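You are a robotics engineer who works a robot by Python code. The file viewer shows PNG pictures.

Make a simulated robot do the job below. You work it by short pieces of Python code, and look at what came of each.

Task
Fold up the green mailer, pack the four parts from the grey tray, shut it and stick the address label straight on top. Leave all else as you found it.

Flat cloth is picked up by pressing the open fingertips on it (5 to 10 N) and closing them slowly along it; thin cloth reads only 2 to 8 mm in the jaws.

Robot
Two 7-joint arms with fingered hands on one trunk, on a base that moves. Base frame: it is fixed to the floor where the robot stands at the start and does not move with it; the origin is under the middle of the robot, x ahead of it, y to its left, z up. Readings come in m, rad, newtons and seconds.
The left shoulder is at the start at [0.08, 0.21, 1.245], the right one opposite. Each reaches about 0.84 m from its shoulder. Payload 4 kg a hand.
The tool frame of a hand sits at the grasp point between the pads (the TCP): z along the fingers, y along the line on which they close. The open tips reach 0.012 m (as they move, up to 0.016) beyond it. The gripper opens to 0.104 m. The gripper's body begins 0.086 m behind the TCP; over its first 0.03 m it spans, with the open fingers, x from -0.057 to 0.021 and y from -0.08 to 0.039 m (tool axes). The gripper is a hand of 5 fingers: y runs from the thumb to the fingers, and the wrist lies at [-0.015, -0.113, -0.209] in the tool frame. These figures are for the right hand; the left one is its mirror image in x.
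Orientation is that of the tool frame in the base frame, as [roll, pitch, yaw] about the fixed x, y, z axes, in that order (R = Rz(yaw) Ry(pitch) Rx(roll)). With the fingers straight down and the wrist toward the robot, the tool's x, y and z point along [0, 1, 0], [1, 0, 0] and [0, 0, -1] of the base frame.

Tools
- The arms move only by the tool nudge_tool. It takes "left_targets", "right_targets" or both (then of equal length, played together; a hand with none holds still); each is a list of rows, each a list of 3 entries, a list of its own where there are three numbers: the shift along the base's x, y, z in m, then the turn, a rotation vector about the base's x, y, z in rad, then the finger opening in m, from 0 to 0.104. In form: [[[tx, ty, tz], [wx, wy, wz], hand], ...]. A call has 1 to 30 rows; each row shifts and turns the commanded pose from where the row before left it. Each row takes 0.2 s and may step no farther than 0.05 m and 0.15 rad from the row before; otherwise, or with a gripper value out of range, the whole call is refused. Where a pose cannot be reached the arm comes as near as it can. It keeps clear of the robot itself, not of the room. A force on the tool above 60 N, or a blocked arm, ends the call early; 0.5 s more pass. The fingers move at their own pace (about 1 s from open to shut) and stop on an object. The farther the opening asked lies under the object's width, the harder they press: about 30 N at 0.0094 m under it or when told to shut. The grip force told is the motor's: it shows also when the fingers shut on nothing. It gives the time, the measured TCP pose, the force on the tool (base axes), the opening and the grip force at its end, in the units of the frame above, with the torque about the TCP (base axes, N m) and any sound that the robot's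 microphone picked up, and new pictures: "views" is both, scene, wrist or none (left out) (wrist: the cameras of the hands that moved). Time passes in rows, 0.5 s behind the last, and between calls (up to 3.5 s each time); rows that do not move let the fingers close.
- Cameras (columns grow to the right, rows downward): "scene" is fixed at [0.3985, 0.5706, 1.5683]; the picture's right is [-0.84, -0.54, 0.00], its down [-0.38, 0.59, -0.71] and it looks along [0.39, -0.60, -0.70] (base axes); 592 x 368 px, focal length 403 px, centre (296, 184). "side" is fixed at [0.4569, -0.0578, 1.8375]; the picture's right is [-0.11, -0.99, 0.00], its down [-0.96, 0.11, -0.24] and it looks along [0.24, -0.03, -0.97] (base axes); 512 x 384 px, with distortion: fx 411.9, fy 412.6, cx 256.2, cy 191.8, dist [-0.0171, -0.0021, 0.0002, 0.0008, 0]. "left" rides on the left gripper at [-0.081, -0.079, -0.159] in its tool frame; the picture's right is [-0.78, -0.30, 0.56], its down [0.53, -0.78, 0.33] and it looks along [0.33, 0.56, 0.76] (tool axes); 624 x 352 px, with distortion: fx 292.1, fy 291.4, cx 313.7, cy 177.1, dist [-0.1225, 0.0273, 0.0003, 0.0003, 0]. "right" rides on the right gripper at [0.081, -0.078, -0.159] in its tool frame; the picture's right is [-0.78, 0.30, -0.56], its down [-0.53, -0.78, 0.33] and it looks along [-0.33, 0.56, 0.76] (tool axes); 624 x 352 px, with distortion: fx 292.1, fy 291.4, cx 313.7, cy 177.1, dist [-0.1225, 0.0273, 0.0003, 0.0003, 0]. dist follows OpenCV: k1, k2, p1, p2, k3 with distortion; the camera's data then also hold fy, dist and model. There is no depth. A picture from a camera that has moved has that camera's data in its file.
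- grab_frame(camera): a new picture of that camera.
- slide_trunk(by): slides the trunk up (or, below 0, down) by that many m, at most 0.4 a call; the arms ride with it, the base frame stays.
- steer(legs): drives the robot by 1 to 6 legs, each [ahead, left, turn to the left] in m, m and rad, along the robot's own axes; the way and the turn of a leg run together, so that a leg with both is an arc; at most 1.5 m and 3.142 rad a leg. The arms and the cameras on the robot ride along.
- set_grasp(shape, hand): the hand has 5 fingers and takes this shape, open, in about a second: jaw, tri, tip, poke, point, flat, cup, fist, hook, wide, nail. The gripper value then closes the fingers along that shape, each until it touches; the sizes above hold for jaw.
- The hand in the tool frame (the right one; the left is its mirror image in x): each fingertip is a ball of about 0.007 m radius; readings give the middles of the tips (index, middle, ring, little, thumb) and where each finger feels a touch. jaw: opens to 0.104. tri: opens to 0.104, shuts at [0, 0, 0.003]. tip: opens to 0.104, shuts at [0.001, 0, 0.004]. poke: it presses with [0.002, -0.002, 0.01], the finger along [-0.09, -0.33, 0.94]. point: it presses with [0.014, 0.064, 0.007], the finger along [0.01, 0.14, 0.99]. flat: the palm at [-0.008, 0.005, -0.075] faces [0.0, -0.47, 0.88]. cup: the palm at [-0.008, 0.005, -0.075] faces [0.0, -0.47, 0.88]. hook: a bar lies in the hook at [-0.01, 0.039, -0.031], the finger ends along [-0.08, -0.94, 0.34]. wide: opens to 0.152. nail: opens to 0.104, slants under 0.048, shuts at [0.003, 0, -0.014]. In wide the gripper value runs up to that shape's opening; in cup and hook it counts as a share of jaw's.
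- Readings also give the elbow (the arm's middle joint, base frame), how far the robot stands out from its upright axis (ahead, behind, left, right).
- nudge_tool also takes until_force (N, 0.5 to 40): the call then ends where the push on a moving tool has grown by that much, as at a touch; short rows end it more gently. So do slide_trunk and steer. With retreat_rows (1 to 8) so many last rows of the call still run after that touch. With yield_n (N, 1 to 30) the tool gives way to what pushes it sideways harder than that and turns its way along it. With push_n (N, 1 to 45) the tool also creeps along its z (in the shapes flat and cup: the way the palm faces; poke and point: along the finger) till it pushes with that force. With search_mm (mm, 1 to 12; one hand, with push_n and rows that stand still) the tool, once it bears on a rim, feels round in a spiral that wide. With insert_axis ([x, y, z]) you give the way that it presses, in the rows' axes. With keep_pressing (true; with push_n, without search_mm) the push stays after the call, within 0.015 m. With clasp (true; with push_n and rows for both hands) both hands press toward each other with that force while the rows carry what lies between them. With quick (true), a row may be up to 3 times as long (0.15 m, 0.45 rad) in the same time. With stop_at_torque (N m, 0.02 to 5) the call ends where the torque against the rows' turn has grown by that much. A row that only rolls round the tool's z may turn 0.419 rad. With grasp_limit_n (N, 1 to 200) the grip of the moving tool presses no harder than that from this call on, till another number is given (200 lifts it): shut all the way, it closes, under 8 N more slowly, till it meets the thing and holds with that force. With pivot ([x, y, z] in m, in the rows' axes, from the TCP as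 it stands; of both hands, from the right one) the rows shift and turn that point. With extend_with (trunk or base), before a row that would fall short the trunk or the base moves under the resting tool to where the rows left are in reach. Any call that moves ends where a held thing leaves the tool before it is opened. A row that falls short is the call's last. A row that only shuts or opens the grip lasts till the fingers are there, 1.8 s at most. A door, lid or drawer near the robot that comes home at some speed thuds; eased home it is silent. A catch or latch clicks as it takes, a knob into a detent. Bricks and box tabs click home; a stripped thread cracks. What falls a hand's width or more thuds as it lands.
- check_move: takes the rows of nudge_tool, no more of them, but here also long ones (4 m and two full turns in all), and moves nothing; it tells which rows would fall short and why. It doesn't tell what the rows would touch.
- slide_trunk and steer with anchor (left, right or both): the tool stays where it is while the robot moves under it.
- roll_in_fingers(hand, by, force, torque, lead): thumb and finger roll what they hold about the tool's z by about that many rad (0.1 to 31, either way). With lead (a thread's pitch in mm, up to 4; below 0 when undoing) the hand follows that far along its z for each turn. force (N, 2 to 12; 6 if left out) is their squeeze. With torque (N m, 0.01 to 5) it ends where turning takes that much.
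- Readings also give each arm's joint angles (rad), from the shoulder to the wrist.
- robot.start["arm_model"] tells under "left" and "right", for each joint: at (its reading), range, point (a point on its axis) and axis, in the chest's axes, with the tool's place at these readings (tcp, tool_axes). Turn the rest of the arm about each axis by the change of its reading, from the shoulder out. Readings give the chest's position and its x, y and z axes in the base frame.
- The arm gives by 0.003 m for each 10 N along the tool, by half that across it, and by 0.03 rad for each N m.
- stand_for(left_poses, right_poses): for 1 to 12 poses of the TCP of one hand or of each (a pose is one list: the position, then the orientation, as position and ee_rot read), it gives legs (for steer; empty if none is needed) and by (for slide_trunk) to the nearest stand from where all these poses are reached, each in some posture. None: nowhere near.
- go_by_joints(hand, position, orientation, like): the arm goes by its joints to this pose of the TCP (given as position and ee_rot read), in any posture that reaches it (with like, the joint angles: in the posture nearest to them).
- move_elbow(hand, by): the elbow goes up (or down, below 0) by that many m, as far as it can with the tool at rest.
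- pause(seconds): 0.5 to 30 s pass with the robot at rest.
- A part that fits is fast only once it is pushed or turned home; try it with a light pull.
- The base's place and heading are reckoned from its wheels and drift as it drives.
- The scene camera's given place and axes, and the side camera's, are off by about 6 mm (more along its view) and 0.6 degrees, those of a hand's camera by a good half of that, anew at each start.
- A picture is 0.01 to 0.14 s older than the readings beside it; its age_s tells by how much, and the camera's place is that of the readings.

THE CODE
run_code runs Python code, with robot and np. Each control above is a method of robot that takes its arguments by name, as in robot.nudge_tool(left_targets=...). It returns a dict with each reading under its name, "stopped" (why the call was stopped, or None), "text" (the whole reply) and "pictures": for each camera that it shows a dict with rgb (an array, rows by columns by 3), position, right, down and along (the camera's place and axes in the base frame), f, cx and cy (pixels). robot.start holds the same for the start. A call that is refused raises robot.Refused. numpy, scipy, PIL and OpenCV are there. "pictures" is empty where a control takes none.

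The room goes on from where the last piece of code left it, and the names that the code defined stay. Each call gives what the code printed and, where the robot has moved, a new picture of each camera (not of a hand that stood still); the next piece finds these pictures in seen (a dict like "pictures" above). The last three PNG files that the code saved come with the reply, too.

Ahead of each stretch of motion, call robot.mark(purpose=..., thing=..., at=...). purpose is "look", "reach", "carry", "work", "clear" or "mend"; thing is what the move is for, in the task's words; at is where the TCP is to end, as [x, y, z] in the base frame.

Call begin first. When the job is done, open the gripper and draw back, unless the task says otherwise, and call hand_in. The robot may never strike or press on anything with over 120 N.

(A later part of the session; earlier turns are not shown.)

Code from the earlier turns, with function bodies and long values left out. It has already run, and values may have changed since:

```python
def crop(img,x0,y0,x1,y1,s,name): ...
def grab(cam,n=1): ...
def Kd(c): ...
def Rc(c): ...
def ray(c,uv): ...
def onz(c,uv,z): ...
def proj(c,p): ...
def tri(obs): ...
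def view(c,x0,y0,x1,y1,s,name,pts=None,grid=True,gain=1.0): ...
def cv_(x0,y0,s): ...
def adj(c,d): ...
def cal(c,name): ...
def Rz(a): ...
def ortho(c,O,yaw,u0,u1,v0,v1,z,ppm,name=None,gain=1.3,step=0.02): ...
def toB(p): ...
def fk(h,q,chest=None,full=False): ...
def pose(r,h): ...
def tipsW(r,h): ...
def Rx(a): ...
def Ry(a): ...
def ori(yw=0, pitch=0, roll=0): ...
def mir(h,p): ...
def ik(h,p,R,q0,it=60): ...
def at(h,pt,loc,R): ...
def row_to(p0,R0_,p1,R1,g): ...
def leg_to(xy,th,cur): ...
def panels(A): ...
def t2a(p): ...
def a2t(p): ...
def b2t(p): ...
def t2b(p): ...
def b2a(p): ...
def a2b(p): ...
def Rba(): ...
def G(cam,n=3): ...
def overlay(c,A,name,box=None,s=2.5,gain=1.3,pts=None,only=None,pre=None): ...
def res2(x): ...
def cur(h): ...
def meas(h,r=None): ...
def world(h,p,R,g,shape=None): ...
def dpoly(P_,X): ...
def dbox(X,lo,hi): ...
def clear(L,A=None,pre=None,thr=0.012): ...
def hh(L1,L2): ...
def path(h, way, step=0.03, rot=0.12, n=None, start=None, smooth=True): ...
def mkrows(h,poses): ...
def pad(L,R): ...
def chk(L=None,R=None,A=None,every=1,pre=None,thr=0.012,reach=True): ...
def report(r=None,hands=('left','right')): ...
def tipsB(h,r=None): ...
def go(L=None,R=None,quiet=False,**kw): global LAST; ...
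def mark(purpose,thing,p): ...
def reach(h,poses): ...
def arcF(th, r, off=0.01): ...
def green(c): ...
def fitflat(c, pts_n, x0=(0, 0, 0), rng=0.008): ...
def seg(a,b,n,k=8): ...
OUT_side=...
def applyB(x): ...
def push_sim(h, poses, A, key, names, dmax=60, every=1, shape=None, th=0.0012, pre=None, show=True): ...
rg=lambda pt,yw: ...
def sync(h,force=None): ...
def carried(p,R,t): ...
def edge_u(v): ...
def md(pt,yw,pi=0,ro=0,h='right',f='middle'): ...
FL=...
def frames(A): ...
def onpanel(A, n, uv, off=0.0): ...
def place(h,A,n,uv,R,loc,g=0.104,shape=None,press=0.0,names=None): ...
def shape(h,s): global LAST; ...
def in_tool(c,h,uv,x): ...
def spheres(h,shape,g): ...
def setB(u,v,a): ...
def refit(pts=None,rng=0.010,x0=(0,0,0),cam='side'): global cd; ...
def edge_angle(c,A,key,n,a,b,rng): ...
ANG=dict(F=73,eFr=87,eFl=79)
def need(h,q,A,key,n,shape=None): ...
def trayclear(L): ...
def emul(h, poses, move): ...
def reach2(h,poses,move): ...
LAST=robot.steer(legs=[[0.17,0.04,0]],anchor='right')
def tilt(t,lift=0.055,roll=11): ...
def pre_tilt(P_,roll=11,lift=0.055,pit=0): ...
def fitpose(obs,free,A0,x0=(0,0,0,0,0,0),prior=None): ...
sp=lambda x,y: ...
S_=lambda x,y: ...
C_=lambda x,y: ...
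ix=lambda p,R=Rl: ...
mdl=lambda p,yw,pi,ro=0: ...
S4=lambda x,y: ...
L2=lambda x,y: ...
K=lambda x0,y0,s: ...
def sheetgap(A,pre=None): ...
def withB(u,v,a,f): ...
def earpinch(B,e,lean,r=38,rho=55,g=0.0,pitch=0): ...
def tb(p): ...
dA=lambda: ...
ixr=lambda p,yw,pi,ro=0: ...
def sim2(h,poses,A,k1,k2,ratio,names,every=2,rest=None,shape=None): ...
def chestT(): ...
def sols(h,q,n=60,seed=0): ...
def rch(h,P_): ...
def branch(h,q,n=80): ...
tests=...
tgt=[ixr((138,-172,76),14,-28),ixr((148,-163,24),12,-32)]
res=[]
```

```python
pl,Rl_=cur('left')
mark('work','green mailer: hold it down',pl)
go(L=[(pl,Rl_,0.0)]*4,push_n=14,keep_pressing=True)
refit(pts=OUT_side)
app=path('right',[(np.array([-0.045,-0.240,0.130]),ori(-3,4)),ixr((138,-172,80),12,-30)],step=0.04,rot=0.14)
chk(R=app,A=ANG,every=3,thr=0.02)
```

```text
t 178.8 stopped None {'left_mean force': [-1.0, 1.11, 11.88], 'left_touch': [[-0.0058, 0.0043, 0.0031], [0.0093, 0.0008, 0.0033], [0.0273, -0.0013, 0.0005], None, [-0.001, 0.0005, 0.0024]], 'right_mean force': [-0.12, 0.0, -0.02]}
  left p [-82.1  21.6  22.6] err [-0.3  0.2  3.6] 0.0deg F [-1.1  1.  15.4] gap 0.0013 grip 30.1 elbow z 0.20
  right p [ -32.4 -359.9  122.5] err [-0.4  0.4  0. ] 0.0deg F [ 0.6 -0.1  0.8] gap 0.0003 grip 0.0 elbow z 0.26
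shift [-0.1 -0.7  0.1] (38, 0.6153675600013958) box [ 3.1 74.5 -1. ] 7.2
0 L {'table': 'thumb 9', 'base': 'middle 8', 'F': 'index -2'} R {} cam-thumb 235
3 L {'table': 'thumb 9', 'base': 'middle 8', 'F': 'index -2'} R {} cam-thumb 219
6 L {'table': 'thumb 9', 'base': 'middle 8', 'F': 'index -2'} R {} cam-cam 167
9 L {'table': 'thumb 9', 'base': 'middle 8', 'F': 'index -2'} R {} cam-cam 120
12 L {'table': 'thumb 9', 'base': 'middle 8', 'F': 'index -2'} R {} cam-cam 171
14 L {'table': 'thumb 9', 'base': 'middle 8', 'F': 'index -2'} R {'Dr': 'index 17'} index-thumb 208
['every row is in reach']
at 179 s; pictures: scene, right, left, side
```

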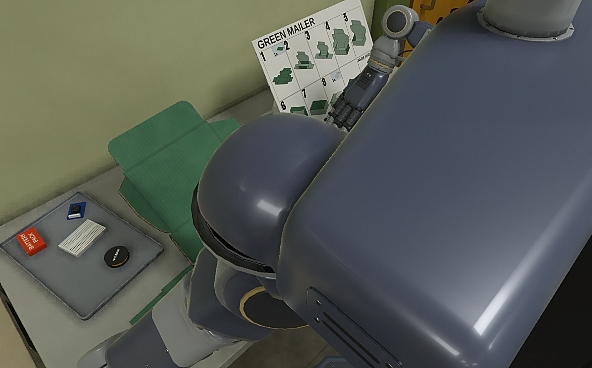

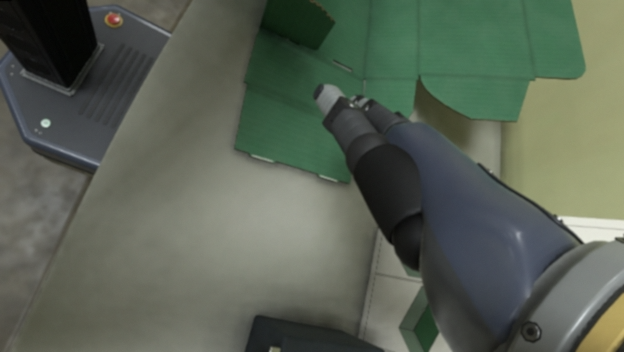

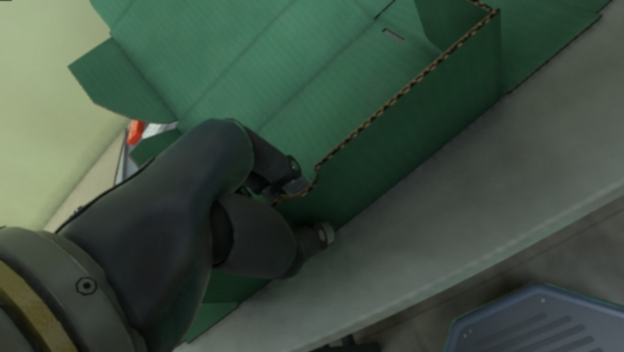

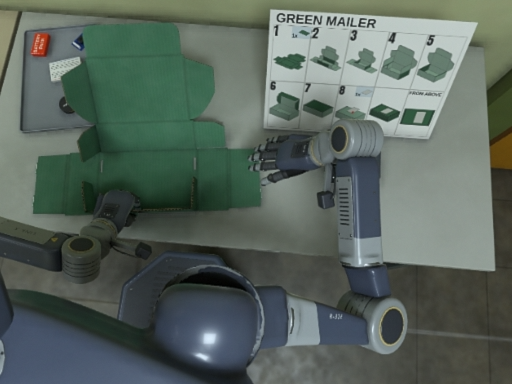

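```python
print(LAST['right_fingertips'],LAST['right_shape'],LAST['right_finger_gap']); print(FL); print(LAST['text'])
```

```text
[[0.0122, 0.0971, -0.0248], [-0.0112, 0.106, -0.0202], [-0.0324, 0.0968, -0.0238], [-0.0537, 0.0734, -0.033], [0.0413, 0.0572, -0.048]] flat 0.0003
{'index': [0.012, 0.095, -0.023], 'middle': [-0.0107, 0.1055, -0.019], 'ring': [-0.033, 0.0975, -0.0237], 'little': [-0.0552, 0.0759, -0.0365], 'thumb': [0.047, 0.054, -0.046]}
clock: 178.8
left_position: [0.6818, 0.221, 0.8753]
left_ee_rot: [3.065, 0.007, 1.345]
left_contact_force: [-1.0, 1.1, 15.4]
left_mean force: [-1.0, 1.11, 11.88]
left_still pressing with: 14
left_torque: [0.06, -0.04, -0.04]
left_finger_gap: 0.0013
left_finger_force: 30.1
left_shape: jaw
left_fingertips: [[-0.0068, 0.0078, 0.0027], [0.0101, 0.005, 0.0023], [0.0263, 0.0026, -0.0011], [0.0419, 0.0036, -0.0114], [-0.0012, -0.0053, 0.002]]
left_touch: [[-0.0058, 0.0043, 0.0031], [0.0093, 0.0008, 0.0033], [0.0273, -0.0013, 0.0005], -, [-0.001, 0.0005, 0.0024]]
left_joint angles: [0.806, 0.642, -2.436, 2.084, -0.319, -1.658, 1.689]
left_elbow: [0.6759, 0.5444, 1.0558]
right_position: [0.7002, -0.1633, 0.9752]
right_ee_rot: [-2.947, -0.002, 2.759]
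right_contact_force: [0.6, -0.1, 0.8]
right_mean force: [-0.12, 0.0, -0.02]
right_torque: [0.0, 0.05, 0.04]
right_finger_gap: 0.0003
right_finger_force: 0.0
right_shape: flat
right_fingertips: [[0.0122, 0.0971, -0.0248], [-0.0112, 0.106, -0.0202], [-0.0324, 0.0968, -0.0238], [-0.0537, 0.0734, -0.033], [0.0413, 0.0572, -0.048]]
right_joint angles: [-1.698, -0.97, 1.778, 1.719, 1.415, -1.669, -1.182]
right_elbow: [0.3984, -0.2307, 1.1186]
left joints allow a turn about the tool's z of: [1.745, -0.698]
trunk travel left (down, up): [-0.665, 0.175]
robot x, y, heading: [0.3988, 0.2356, -0.208]
stands out: [0.449, 0.27, 0.421, 0.524]
chest position: [0.4025, 0.2338, 1.2882]
chest axes: [[0.9793, -0.2023, -0.0005], [0.2023, 0.9793, 0.0007], [0.0004, -0.0008, 1.0]]
at 179 s; pictures: none, as the robot has not moved
```

```python
mark('reach','green mailer: right back ear',app[-1][0])
go(R=app)
print(LAST['right_joint angles']); print(np.round(tipsB('right')*1000))
cs=G('side'); overlay(cs,ANG,'s.png',(130,60,290,220),6,gain=1.4)
cr=G('right'); overlay(cr,ANG,'r.png',None,2,gain=1.3)
cl=G('left'); overlay(cl,ANG,'l.png',None,2,gain=1.3)
```

```text
t 183.1 stopped None {'left_touch': [[-0.0045, 0.0026, 0.0023], [0.0095, 0.0001, 0.0047], [0.0266, -0.0019, 0.0004], None, [-0.0006, -0.0001, 0.0019]]}
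  left p [-83.   21.1  21.8] err [-1.4 -1.1  2.8] 0.2deg F [-1.1 -1.5 13. ] gap 0.001 grip 29.8 elbow z 0.20
  right p [  49.2 -202.4  107.6] err [ 0.4  0.8 -0. ] 0.3deg F [-0.4 -0.   0.5] gap 0.0003 grip 0.0 elbow z 0.20
[-0.735, 0.682, 0.908, 1.653, -0.508, -1.943, -0.646]
[[ 141. -170.   81.]
 [ 151. -192.   72.]
 [ 150. -214.   80.]
 [ 140. -239.  100.]
 [ 111. -147.  120.]]
at 183 s; pictures: scene, right, side, s.png, r.png, l.png
```

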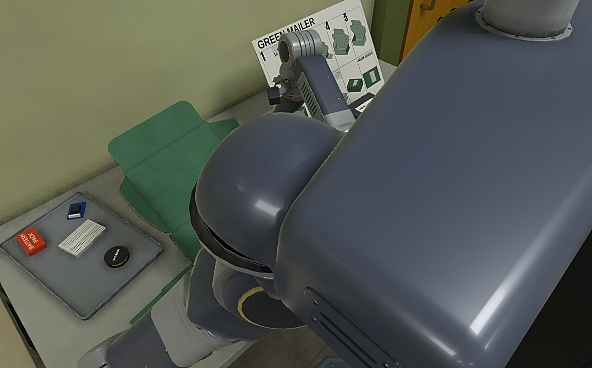

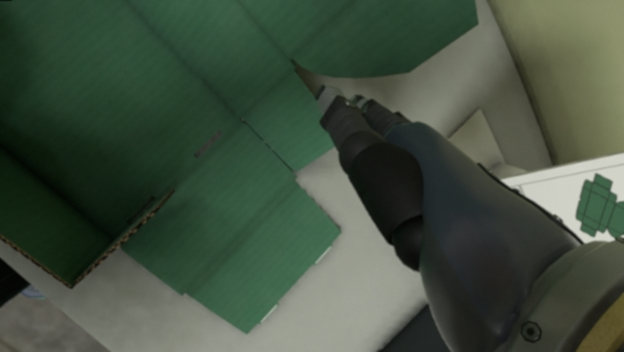

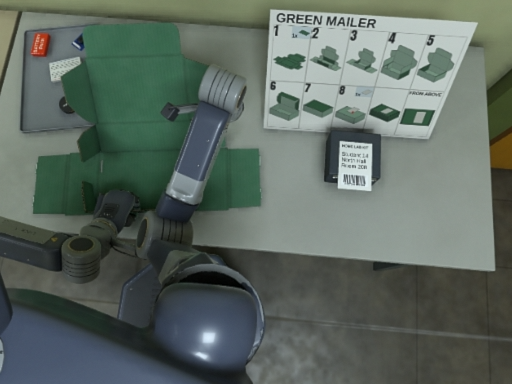

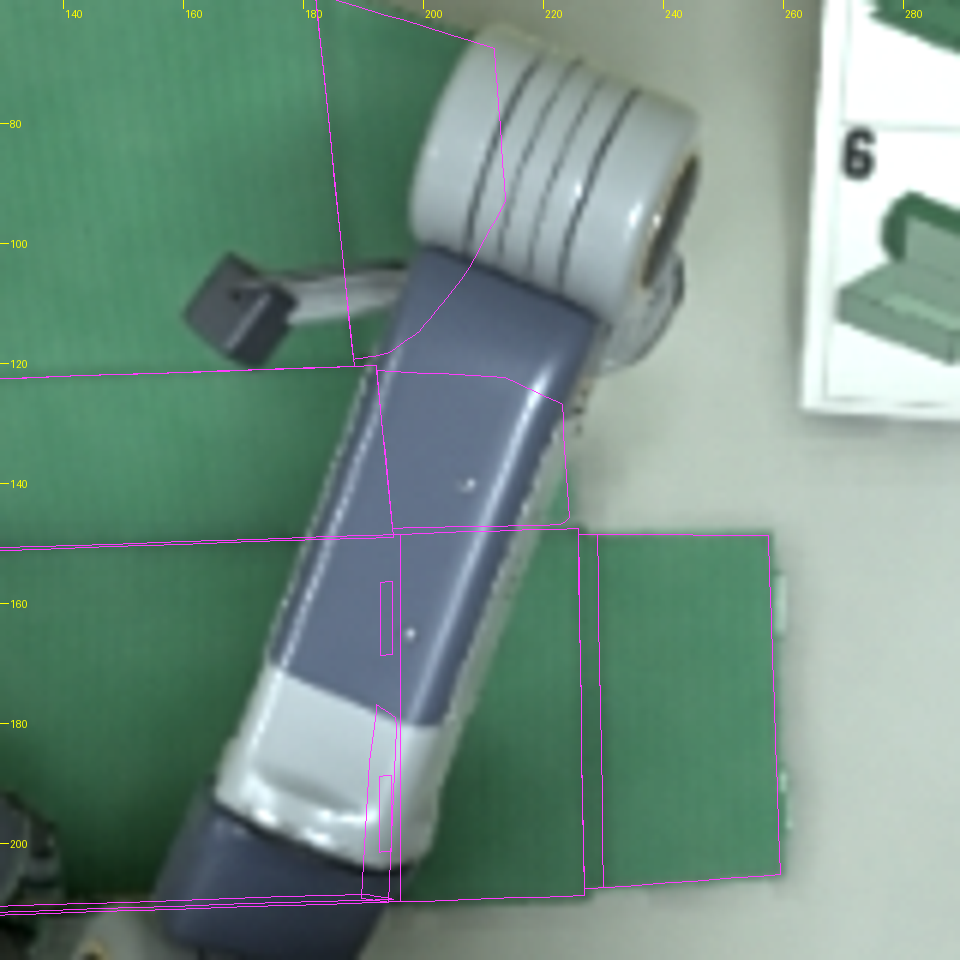

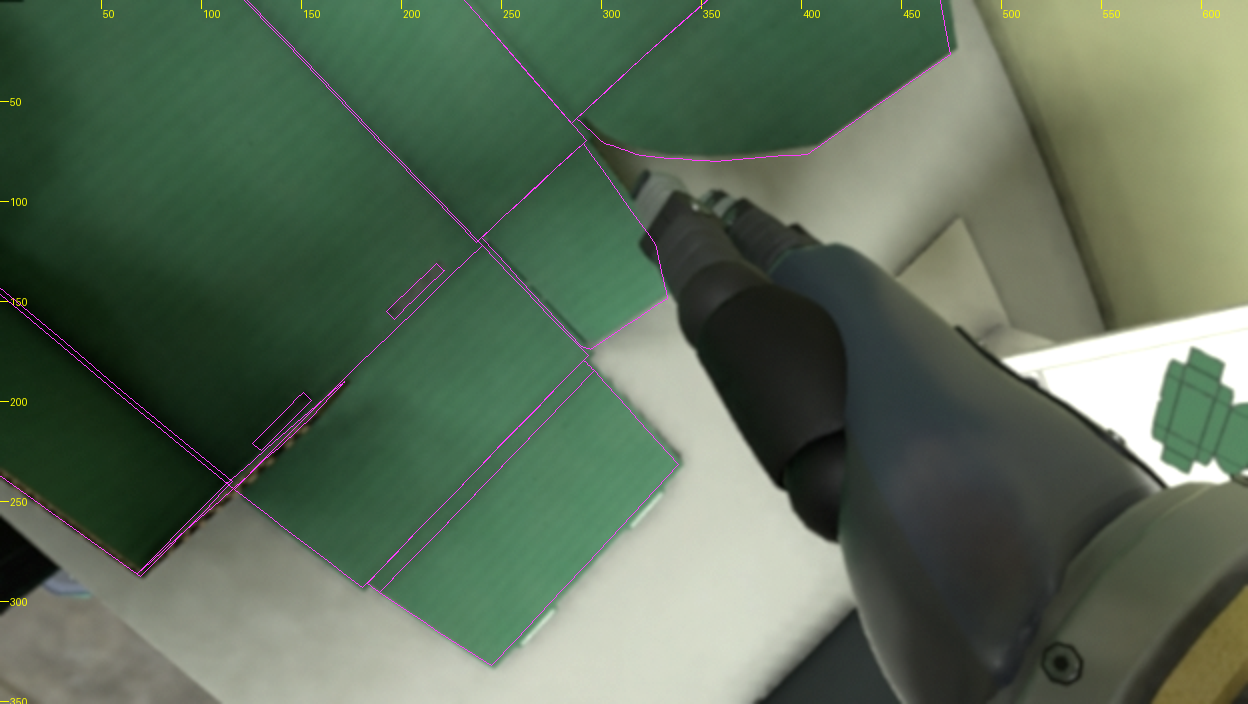

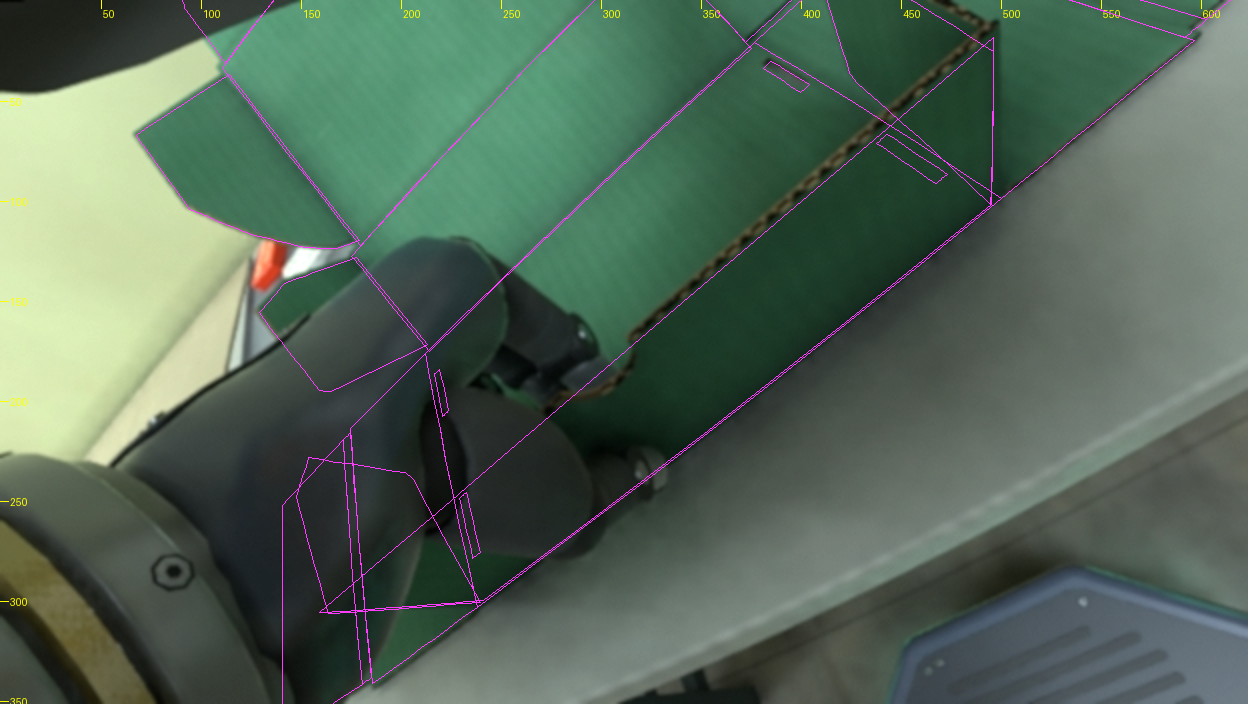

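```python
dn=path('right',[ixr((149,-167,50),12,-32),ixr((151,-163,25),12,-34)],step=0.02)
pull=path('right',[ixr((124,-158,25),12,-34),ixr((96,-150,30),14,-34),ixr((74,-139,38),18,-34),ixr((62,-128,44),24,-34)],step=0.008,start=dn[-1])
print([clear(world('right',*q),ANG,None,0.012) for q in dn])
print(reach('right',dn+pull))
for ratio in(1,3,30): print('ratio',ratio); sim2('right',pull,ANG,'B','eBr',ratio,['eBr','Dr','L','B'],every=3)
P_=path('right',[dn[-1],pull[-1],tests['bend'],ixr((10,-170,90),50,-15),tests['under']],step=0.045,rot=0.15); print(len(P_),reach('right',P_))
P_=path('right',[dn[-1],pull[-1],ixr((10,-170,90),50,-15),tests['over'],tests['pinch90']],step=0.045,rot=0.15); print(len(P_),reach('right',P_))
```

```text
[{}, {'eBr': 'index 11', 'Dr': 'index 11'}, {'table': 'middle 11', 'eBr': 'index 6', 'Dr': 'thumb 11'}]
['every row is in reach']
ratio 1
0 45.0 3.0 index 0 [ 158. -164.   -1.] {}
3 66.0 20.0 index 0 [ 155. -161.   -8.] {}
6 84.0 23.0 index 0 [ 156. -154.   -8.] {}
9 93.0 52.0 index 0 [ 152. -143.   -9.] {}
10 jam
ratio 3
0 45.0 3.0 index 0 [ 158. -164.   -1.] {}
3 57.0 36.0 index 0 [ 157. -167.   -6.] {}
6 63.0 57.0 index 0 [ 152. -171.  -10.] {}
9 42.0 80.0 index 0 [ 118. -197.  -10.] {}
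10 42.0 89.0 index 1 [  97. -165.   -9.] {}
ratio 30
0 42.0 11.0 index 0 [ 158. -164.   -3.] {}
3 45.0 52.0 index 0 [ 150. -176.  -10.] {}
6 42.0 69.0 index 0 [ 136. -195.  -10.] {}
9 42.0 80.0 index 0 [ 118. -197.  -10.] {}
10 42.0 89.0 index 1 [  97. -165.   -9.] {}
12 ['every row is in reach']
15 ['every row is in reach']
at 183 s; pictures: scene, side
```

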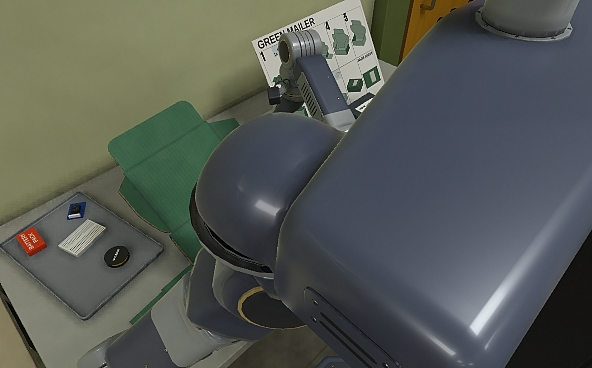

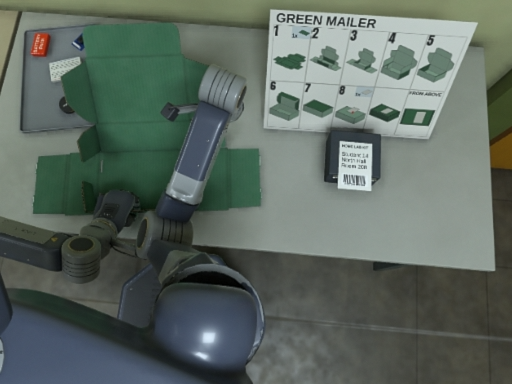

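```python
pull1=path('right',[ixr((124,-159,25),12,-34),ixr((100,-155,31),14,-34),ixr((86,-150,36),16,-34)],step=0.014,start=dn[-1])
mark('work','green mailer: fold the right back ear in',pull1[-1][0])
go(R=dn+pull1)
print(LAST['right_joint angles']); print(np.round(tipsB('right')*1000))
Ax=dict(ANG,B=62,eBr=50)
cs=G('side'); overlay(cs,Ax,'s.png',(60,20,290,220),4.5,gain=1.4)
cr=G('right'); overlay(cr,Ax,'r.png',None,2,gain=1.6)
cl=G('left'); overlay(cl,Ax,'l.png',None,2,gain=1.3)
```

```text
t 185.2 stopped None {'left_touch': [[-0.0057, 0.0026, 0.0035], [0.0102, 0.0005, 0.004], [0.0268, -0.0022, 0.0003], None, [-0.0003, -0.001, 0.0021]], 'right_touch': [[0.0147, 0.0677, -0.0454], None, None, None, None]}
  left p [-83.   21.1  21.7] err [-1.4 -1.1  2.7] 0.2deg F [-1.6 -1.  13.9] gap 0.001 grip 29.8 elbow z 0.20
  right p [   1.7 -186.6   70.3] err [0.5 0.1 0.2] 0.2deg F [ 0.3 -1.  -0.2] gap 0.096 grip 0.0 elbow z 0.17
[-0.894, 0.51, 0.967, 1.728, -0.428, -1.948, -0.602]
[[  87. -150.   36.]
 [ 100. -170.   28.]
 [ 101. -192.   36.]
 [  96. -217.   58.]
 [  60. -127.   78.]]
at 185 s; pictures: scene, right, side, s.png, r.png, l.png
```

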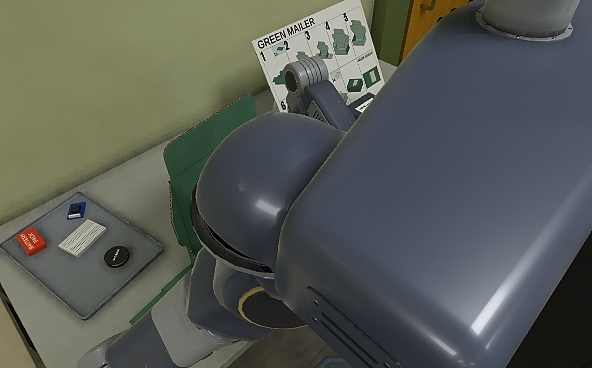

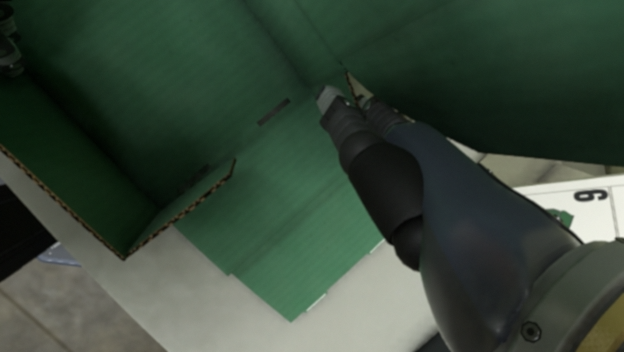

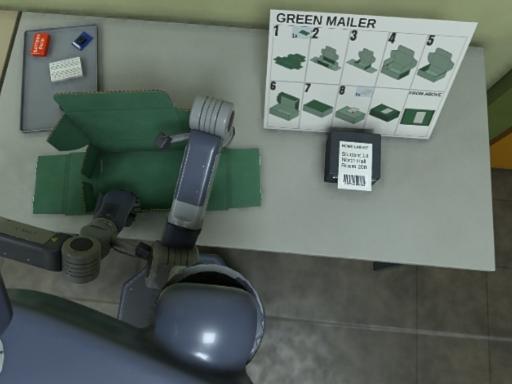

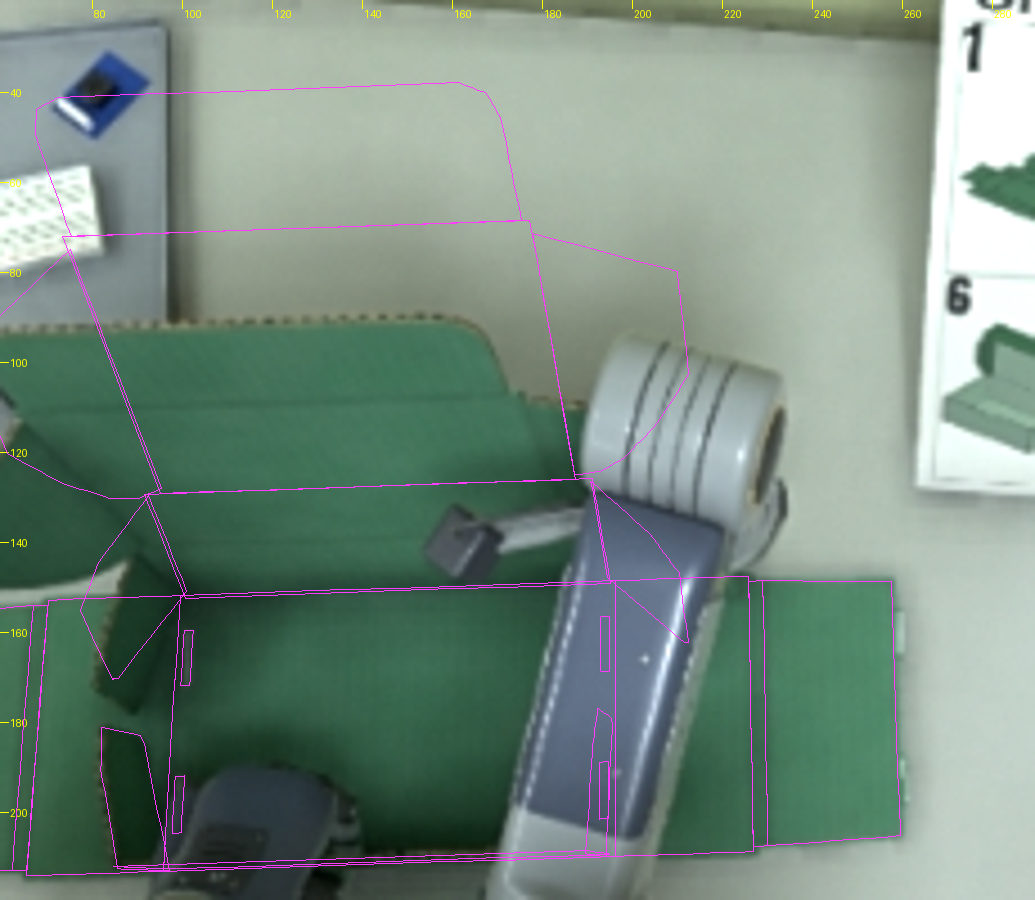

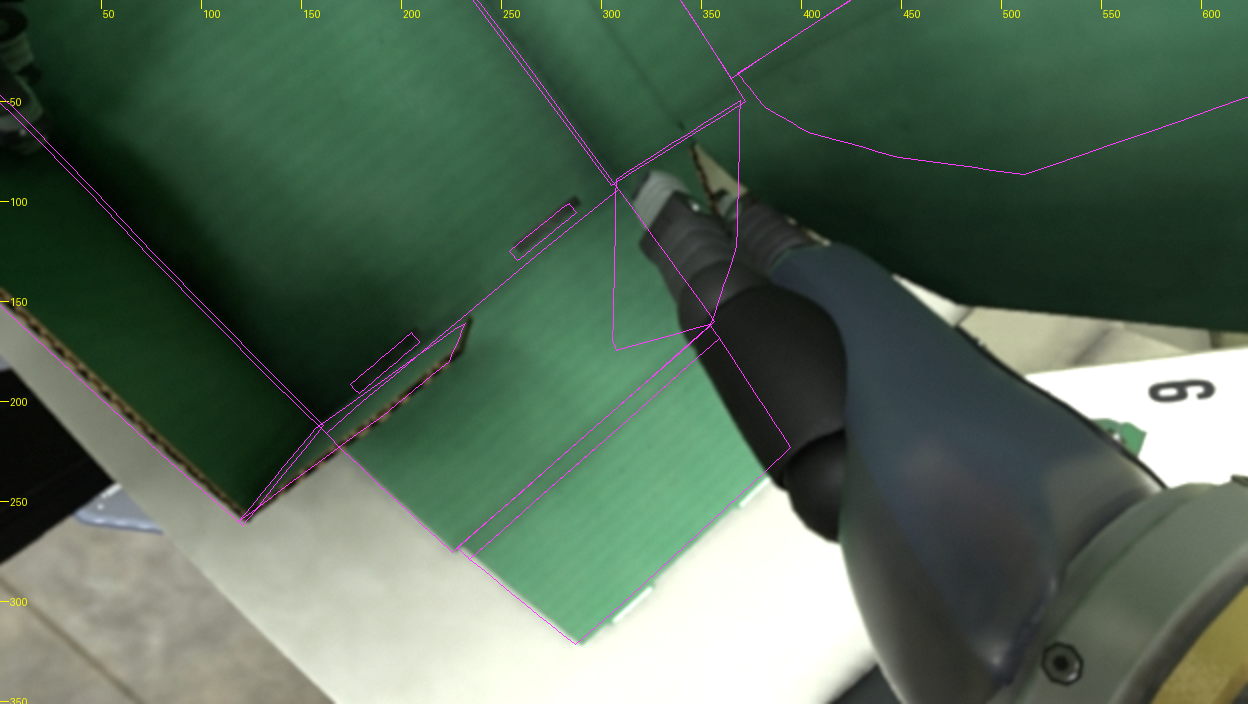

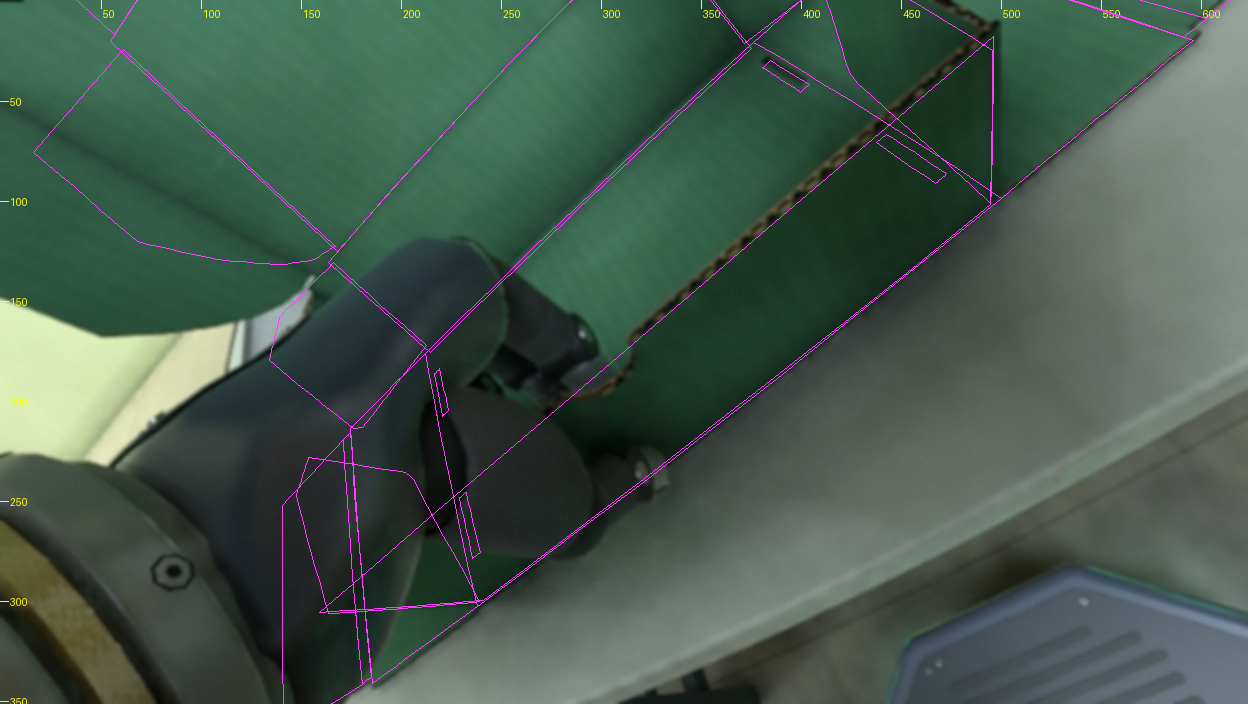

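```python
a,c_=K(60,20,4.5),K(0,0,2)
obs=[(cs,'T',(377,0),a(250,325)),(cs,'L',(308,-111),a(520,393)),(cr,'L',(154,-111),c_(686,128)),(cr,'eBr',(152,-120),c_(694,142)),(cr,'Dr',(220,-178),c_(958,303)),(cl,'L',(154,111),c_(310,276)),(cs,'eBl',(136,195),a(96,690)),(cs,'eBl',(84,194),a(136,712))]
A2,pre2,x2=fitpose(obs,['B','L','T','eBl','Dr'],dict(ANG,B=85,eBr=20),prior=(1,1,0.3,0.1,0.1,.3))
A2={k:float(v) for k,v in A2.items()}
print(need('right',(*meas('right'),0.104),dict(A2,eBr=0),'eBr','eBr'))
way=[ixr((70,-150,38),18,-34),ixr((58,-140,38),22,-34),ixr((50,-122,38),26,-32),ixr((52,-100,38),28,-30),ixr((60,-82,38),28,-28),ixr((66,-74,38),28,-28)]
sw=path('right',way,step=0.008)
for b in(88,70,50):
    print('B',b); push_sim('right',sw,dict(A2,B=b,eBr=20),'eBr',['eBr'],every=2)
print(reach('right',sw),hh(world('left',*meas('left'),0),world('right',*sw[-1])))
overlay(cr,dict(A2,eBr=20),'r.png',(220,0,480,170),4.5,gain=2)
```

```text
pose [ 0.2 -2.3  0.2  0.  -0.   0.3] {'B': np.float64(85.4), 'L': np.float64(4.3), 'T': np.float64(-1.4), 'eBl': np.float64(72.0), 'Dr': np.float64(-3.3)} rms 2.48
31.0
B 88
0 eBr 38.0 {'index': 0} {}
2 eBr 64.0 {'index': 0} {}
4 eBr 101.0 {'index': 0, 'thumb': 6} {}
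6 eBr 136.0 {'index': 0, 'middle': 0} {'B': 'middle 2'}
8 eBr 233.0 {'middle': 9, 'ring': -3} {'B': 'middle -3'}
10 eBr 351.0 {'ring': -7, 'little': -7} {'B': 'ring -9', 'L': 'ring 1', 'Dr': 'little -3'}
B 70
0 eBr 60.0 {'index': 0} {}
2 eBr 74.0 {'index': 0} {}
4 eBr 98.0 {'index': 0, 'thumb': 5} {}
6 eBr 125.0 {'index': 0, 'middle': 2} {}
8 eBr 162.0 {'middle': 0, 'ring': 3} {'B': 'ring 2'}
10 eBr 206.0 {'ring': 0} {'B': 'ring -5'}
B 50
0 eBr 70.0 {'index': 0, 'thumb': 10} {}
2 eBr 77.0 {'index': 0} {}
4 eBr 97.0 {'index': 0} {}
6 eBr 120.0 {'index': 0, 'middle': 5} {}
8 eBr 143.0 {'index': 4, 'middle': 0} {}
10 eBr 166.0 {'middle': 0, 'ring': 5} {}
['every row is in reach'] index-thumb 84
at 185 s; pictures: scene, side, r.png
```

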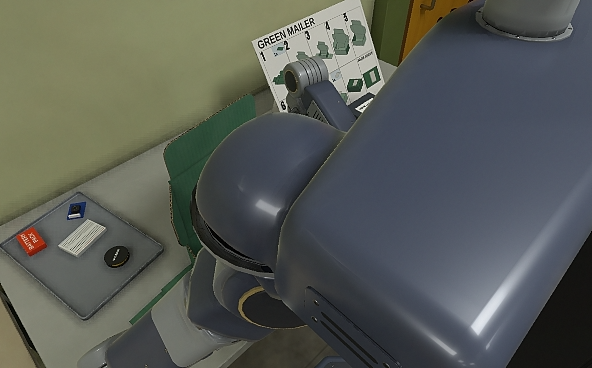

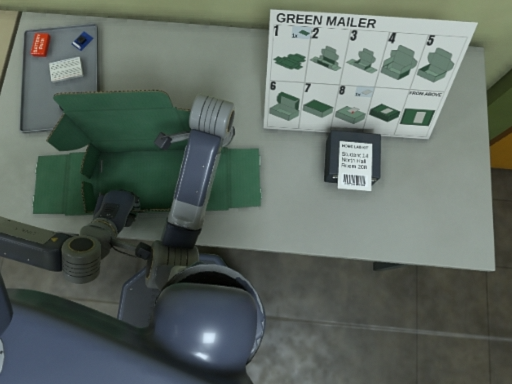

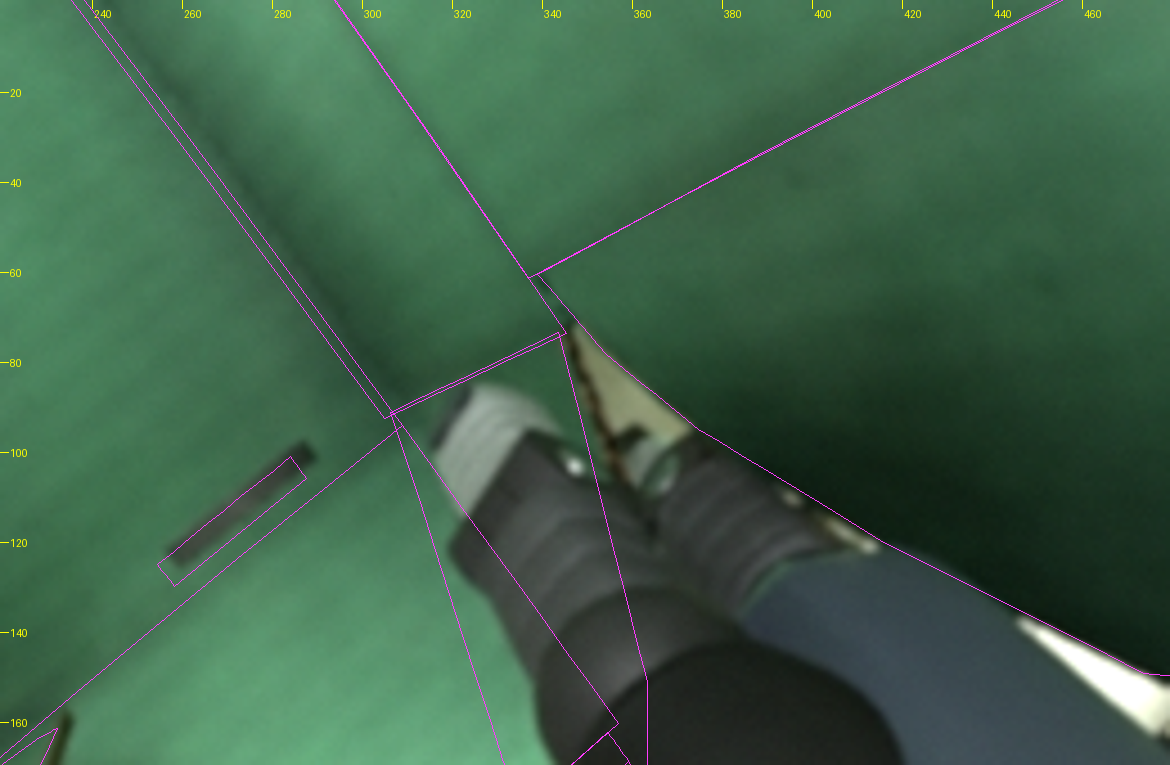

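```python
way=[]
for e,b,yw,pi,rho in((40,86,18,-34,36),(65,85,22,-34,38),(90,83,26,-32,40),(112,80,30,-30,44),(134,77,30,-28,50),(154,74,28,-26,58)):
    q=place('right',dict(B=b,eBr=e),'eBr',(0.079+0.036,-0.120-rho/1000),ori(yw,pi,0),FL['index']); way.append(q)
    M=frames(dict(B=b,eBr=e))['eBr']; tips=np.array([q[0]+q[1]@np.array(FL[f]) for f in('index','middle','ring')])
    print(e,np.round(tips[0]*1000),np.round((tips-M[:3,3])@M[:3,:3]*1000).tolist(),clear(world('right',*q),dict(A2,B=b,eBr=e),None,0.012))
sw=path('right',way,step=0.010)
for b in(90,75,58):
    print('B',b); push_sim('right',sw,dict(A2,B=b,eBr=20),'eBr',['eBr'],every=2)
print(reach('right',sw),hh(world('left',*meas('left'),0),world('right',*sw[-1])))
```

```text
40 [  97. -180.   33.] [[115.0, -156.0, -53.0], [107.0, -162.0, -76.0], [115.0, -178.0, -92.0]] {'eBr': 'thumb 1'}
65 [  66. -175.   36.] [[115.0, -158.0, -45.0], [107.0, -152.0, -68.0], [116.0, -158.0, -90.0]] {'eBr': 'thumb 2'}
90 [  44. -128.   39.] [[115.0, -160.0, -9.0], [108.0, -143.0, -27.0], [117.0, -138.0, -49.0]] {'eBr': 'index 2'}
112 [  42. -111.   42.] [[115.0, -164.0, -10.0], [109.0, -141.0, -18.0], [119.0, -127.0, -36.0]] {'eBr': 'index 2'}
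134 [ 44. -94.  43.] [[115.0, -170.0, -13.0], [111.0, -145.0, -11.0], [120.0, -126.0, -23.0]] {'eBr': 'middle 2'}
154 [ 47. -77.  45.] [[115.0, -178.0, -21.0], [112.0, -155.0, -12.0], [121.0, -133.0, -18.0]] {'B': 'ring 10', 'eBr': 'middle 2'}
B 90
0 eBr 20.0 {'index': 3, 'thumb': 4} {'Dr': 'palm -0'}
2 eBr 41.0 {'thumb': 0} {'Dr': 'palm 4'}
4 eBr 48.0 {'thumb': 0} {}
6 eBr 55.0 {'thumb': 1} {}
8 eBr 55.0 {'index': 0} {}
10 eBr 85.0 {'index': 0} {}
12 eBr 125.0 {'index': 0, 'middle': 2} {}
14 eBr 160.0 {'index': 10, 'middle': 0, 'ring': 1} {'B': 'ring -0'}
15 eBr 173.0 {'middle': 2, 'ring': 0} {'B': 'ring -1'}
B 75
0 eBr 39.0 {'index': 0, 'thumb': 11} {}
2 eBr 64.0 {'thumb': 0} {}
4 eBr 65.0 {'thumb': 0} {}
6 eBr 76.0 {'thumb': 0} {}
8 eBr 90.0 {'thumb': 0} {}
10 eBr 93.0 {'index': 5, 'thumb': 4} {}
12 eBr 118.0 {'index': 0, 'middle': 4} {}
14 eBr 143.0 {'index': 5, 'middle': 0, 'ring': 9} {}
15 eBr 153.0 {'index': 9, 'middle': 0, 'ring': 6} {}
B 58
0 eBr 56.0 {'index': 0, 'thumb': 11} {}
2 eBr 72.0 {'thumb': 0} {}
4 eBr 72.0 {'thumb': 1} {}
6 eBr 74.0 {'thumb': 0} {}
8 eBr 74.0 {'index': 6} {}
10 eBr 87.0 {'index': 0} {}
12 eBr 114.0 {'index': 0, 'middle': 6} {}
14 eBr 132.0 {'index': 0, 'middle': 0} {}
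15 eBr 142.0 {'index': 4, 'middle': 0} {}
['every row is in reach'] index-thumb 73
at 185 s; pictures: scene, side
```

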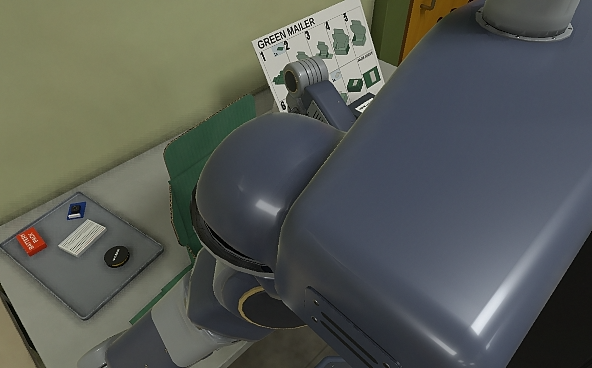

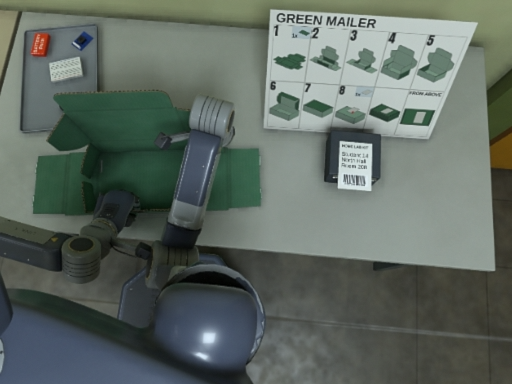

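```python
way2=[ixr((71,-149,42),18,-36),ixr((56,-141,45),21,-36),ixr((46,-128,45),25,-34)]+way[3:]
sw=path('right',way2,step=0.012)
ok=True
for b in(88,72):
    print('B',b); push_sim('right',sw,dict(A2,B=b,eBr=20),'eBr',['eBr'],every=2)
print(reach('right',sw))
mark('work','green mailer: fold the right back ear in',sw[-1][0])
go(R=sw)
print(LAST['right_joint angles']); print(np.round(tipsB('right')*1000))
Ax=dict(ANG,B=74,eBr=154)
cs=G('side'); overlay(cs,Ax,'s.png',(40,20,270,220),4.5,gain=1.4)
cr=G('right'); overlay(cr,Ax,'r.png',None,2,gain=1.8)
cl=G('left'); overlay(cl,Ax,'l.png',None,2,gain=1.5)
```

```text
B 88
0 eBr 40.0 {'index': 0} {}
2 eBr 75.0 {'index': 0} {}
4 eBr 119.0 {'index': 0, 'middle': 5} {}
6 eBr 155.0 {'index': 9, 'middle': 0, 'ring': 3} {'B': 'ring 2'}
7 eBr 165.0 {'middle': 0, 'ring': 0} {'B': 'ring 0'}
B 72
0 eBr 61.0 {'index': 0} {}
2 eBr 80.0 {'index': 0} {}
4 eBr 113.0 {'index': 0, 'middle': 7} {}
6 eBr 139.0 {'index': 3, 'middle': 0, 'ring': 11} {}
7 eBr 151.0 {'index': 8, 'middle': 0, 'ring': 7} {}
['every row is in reach']
t 187.4 stopped None {'left_touch': [[-0.0066, 0.0029, 0.003], [0.0105, 0.0009, 0.0033], [0.0256, -0.0027, 0.0001], None, [-0.0001, -0.0014, 0.002]], 'right_touch': [None, [-0.0065, 0.1142, -0.0176], None, None, None]}
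  left p [-82.7  21.6  21.6] err [-1.1 -0.7  2.6] 0.2deg F [-1.1 -0.8 12.9] gap 0.0014 grip 30.1 elbow z 0.21
  right p [ -31.1 -131.    66.4] err [0.3 1.1 0.3] 0.4deg F [-1.  -0.3  0.6] gap 0.0001 grip 0.1 elbow z 0.15
[-1.279, 0.328, 1.115, 1.923, -0.223, -1.89, -0.546]
[[  50.  -74.   46.]
 [  65.  -92.   37.]
 [  70. -113.   45.]
 [  68. -140.   65.]
 [  12.  -61.   84.]]
at 187 s; pictures: scene, right, side, s.png, r.png, l.png
```

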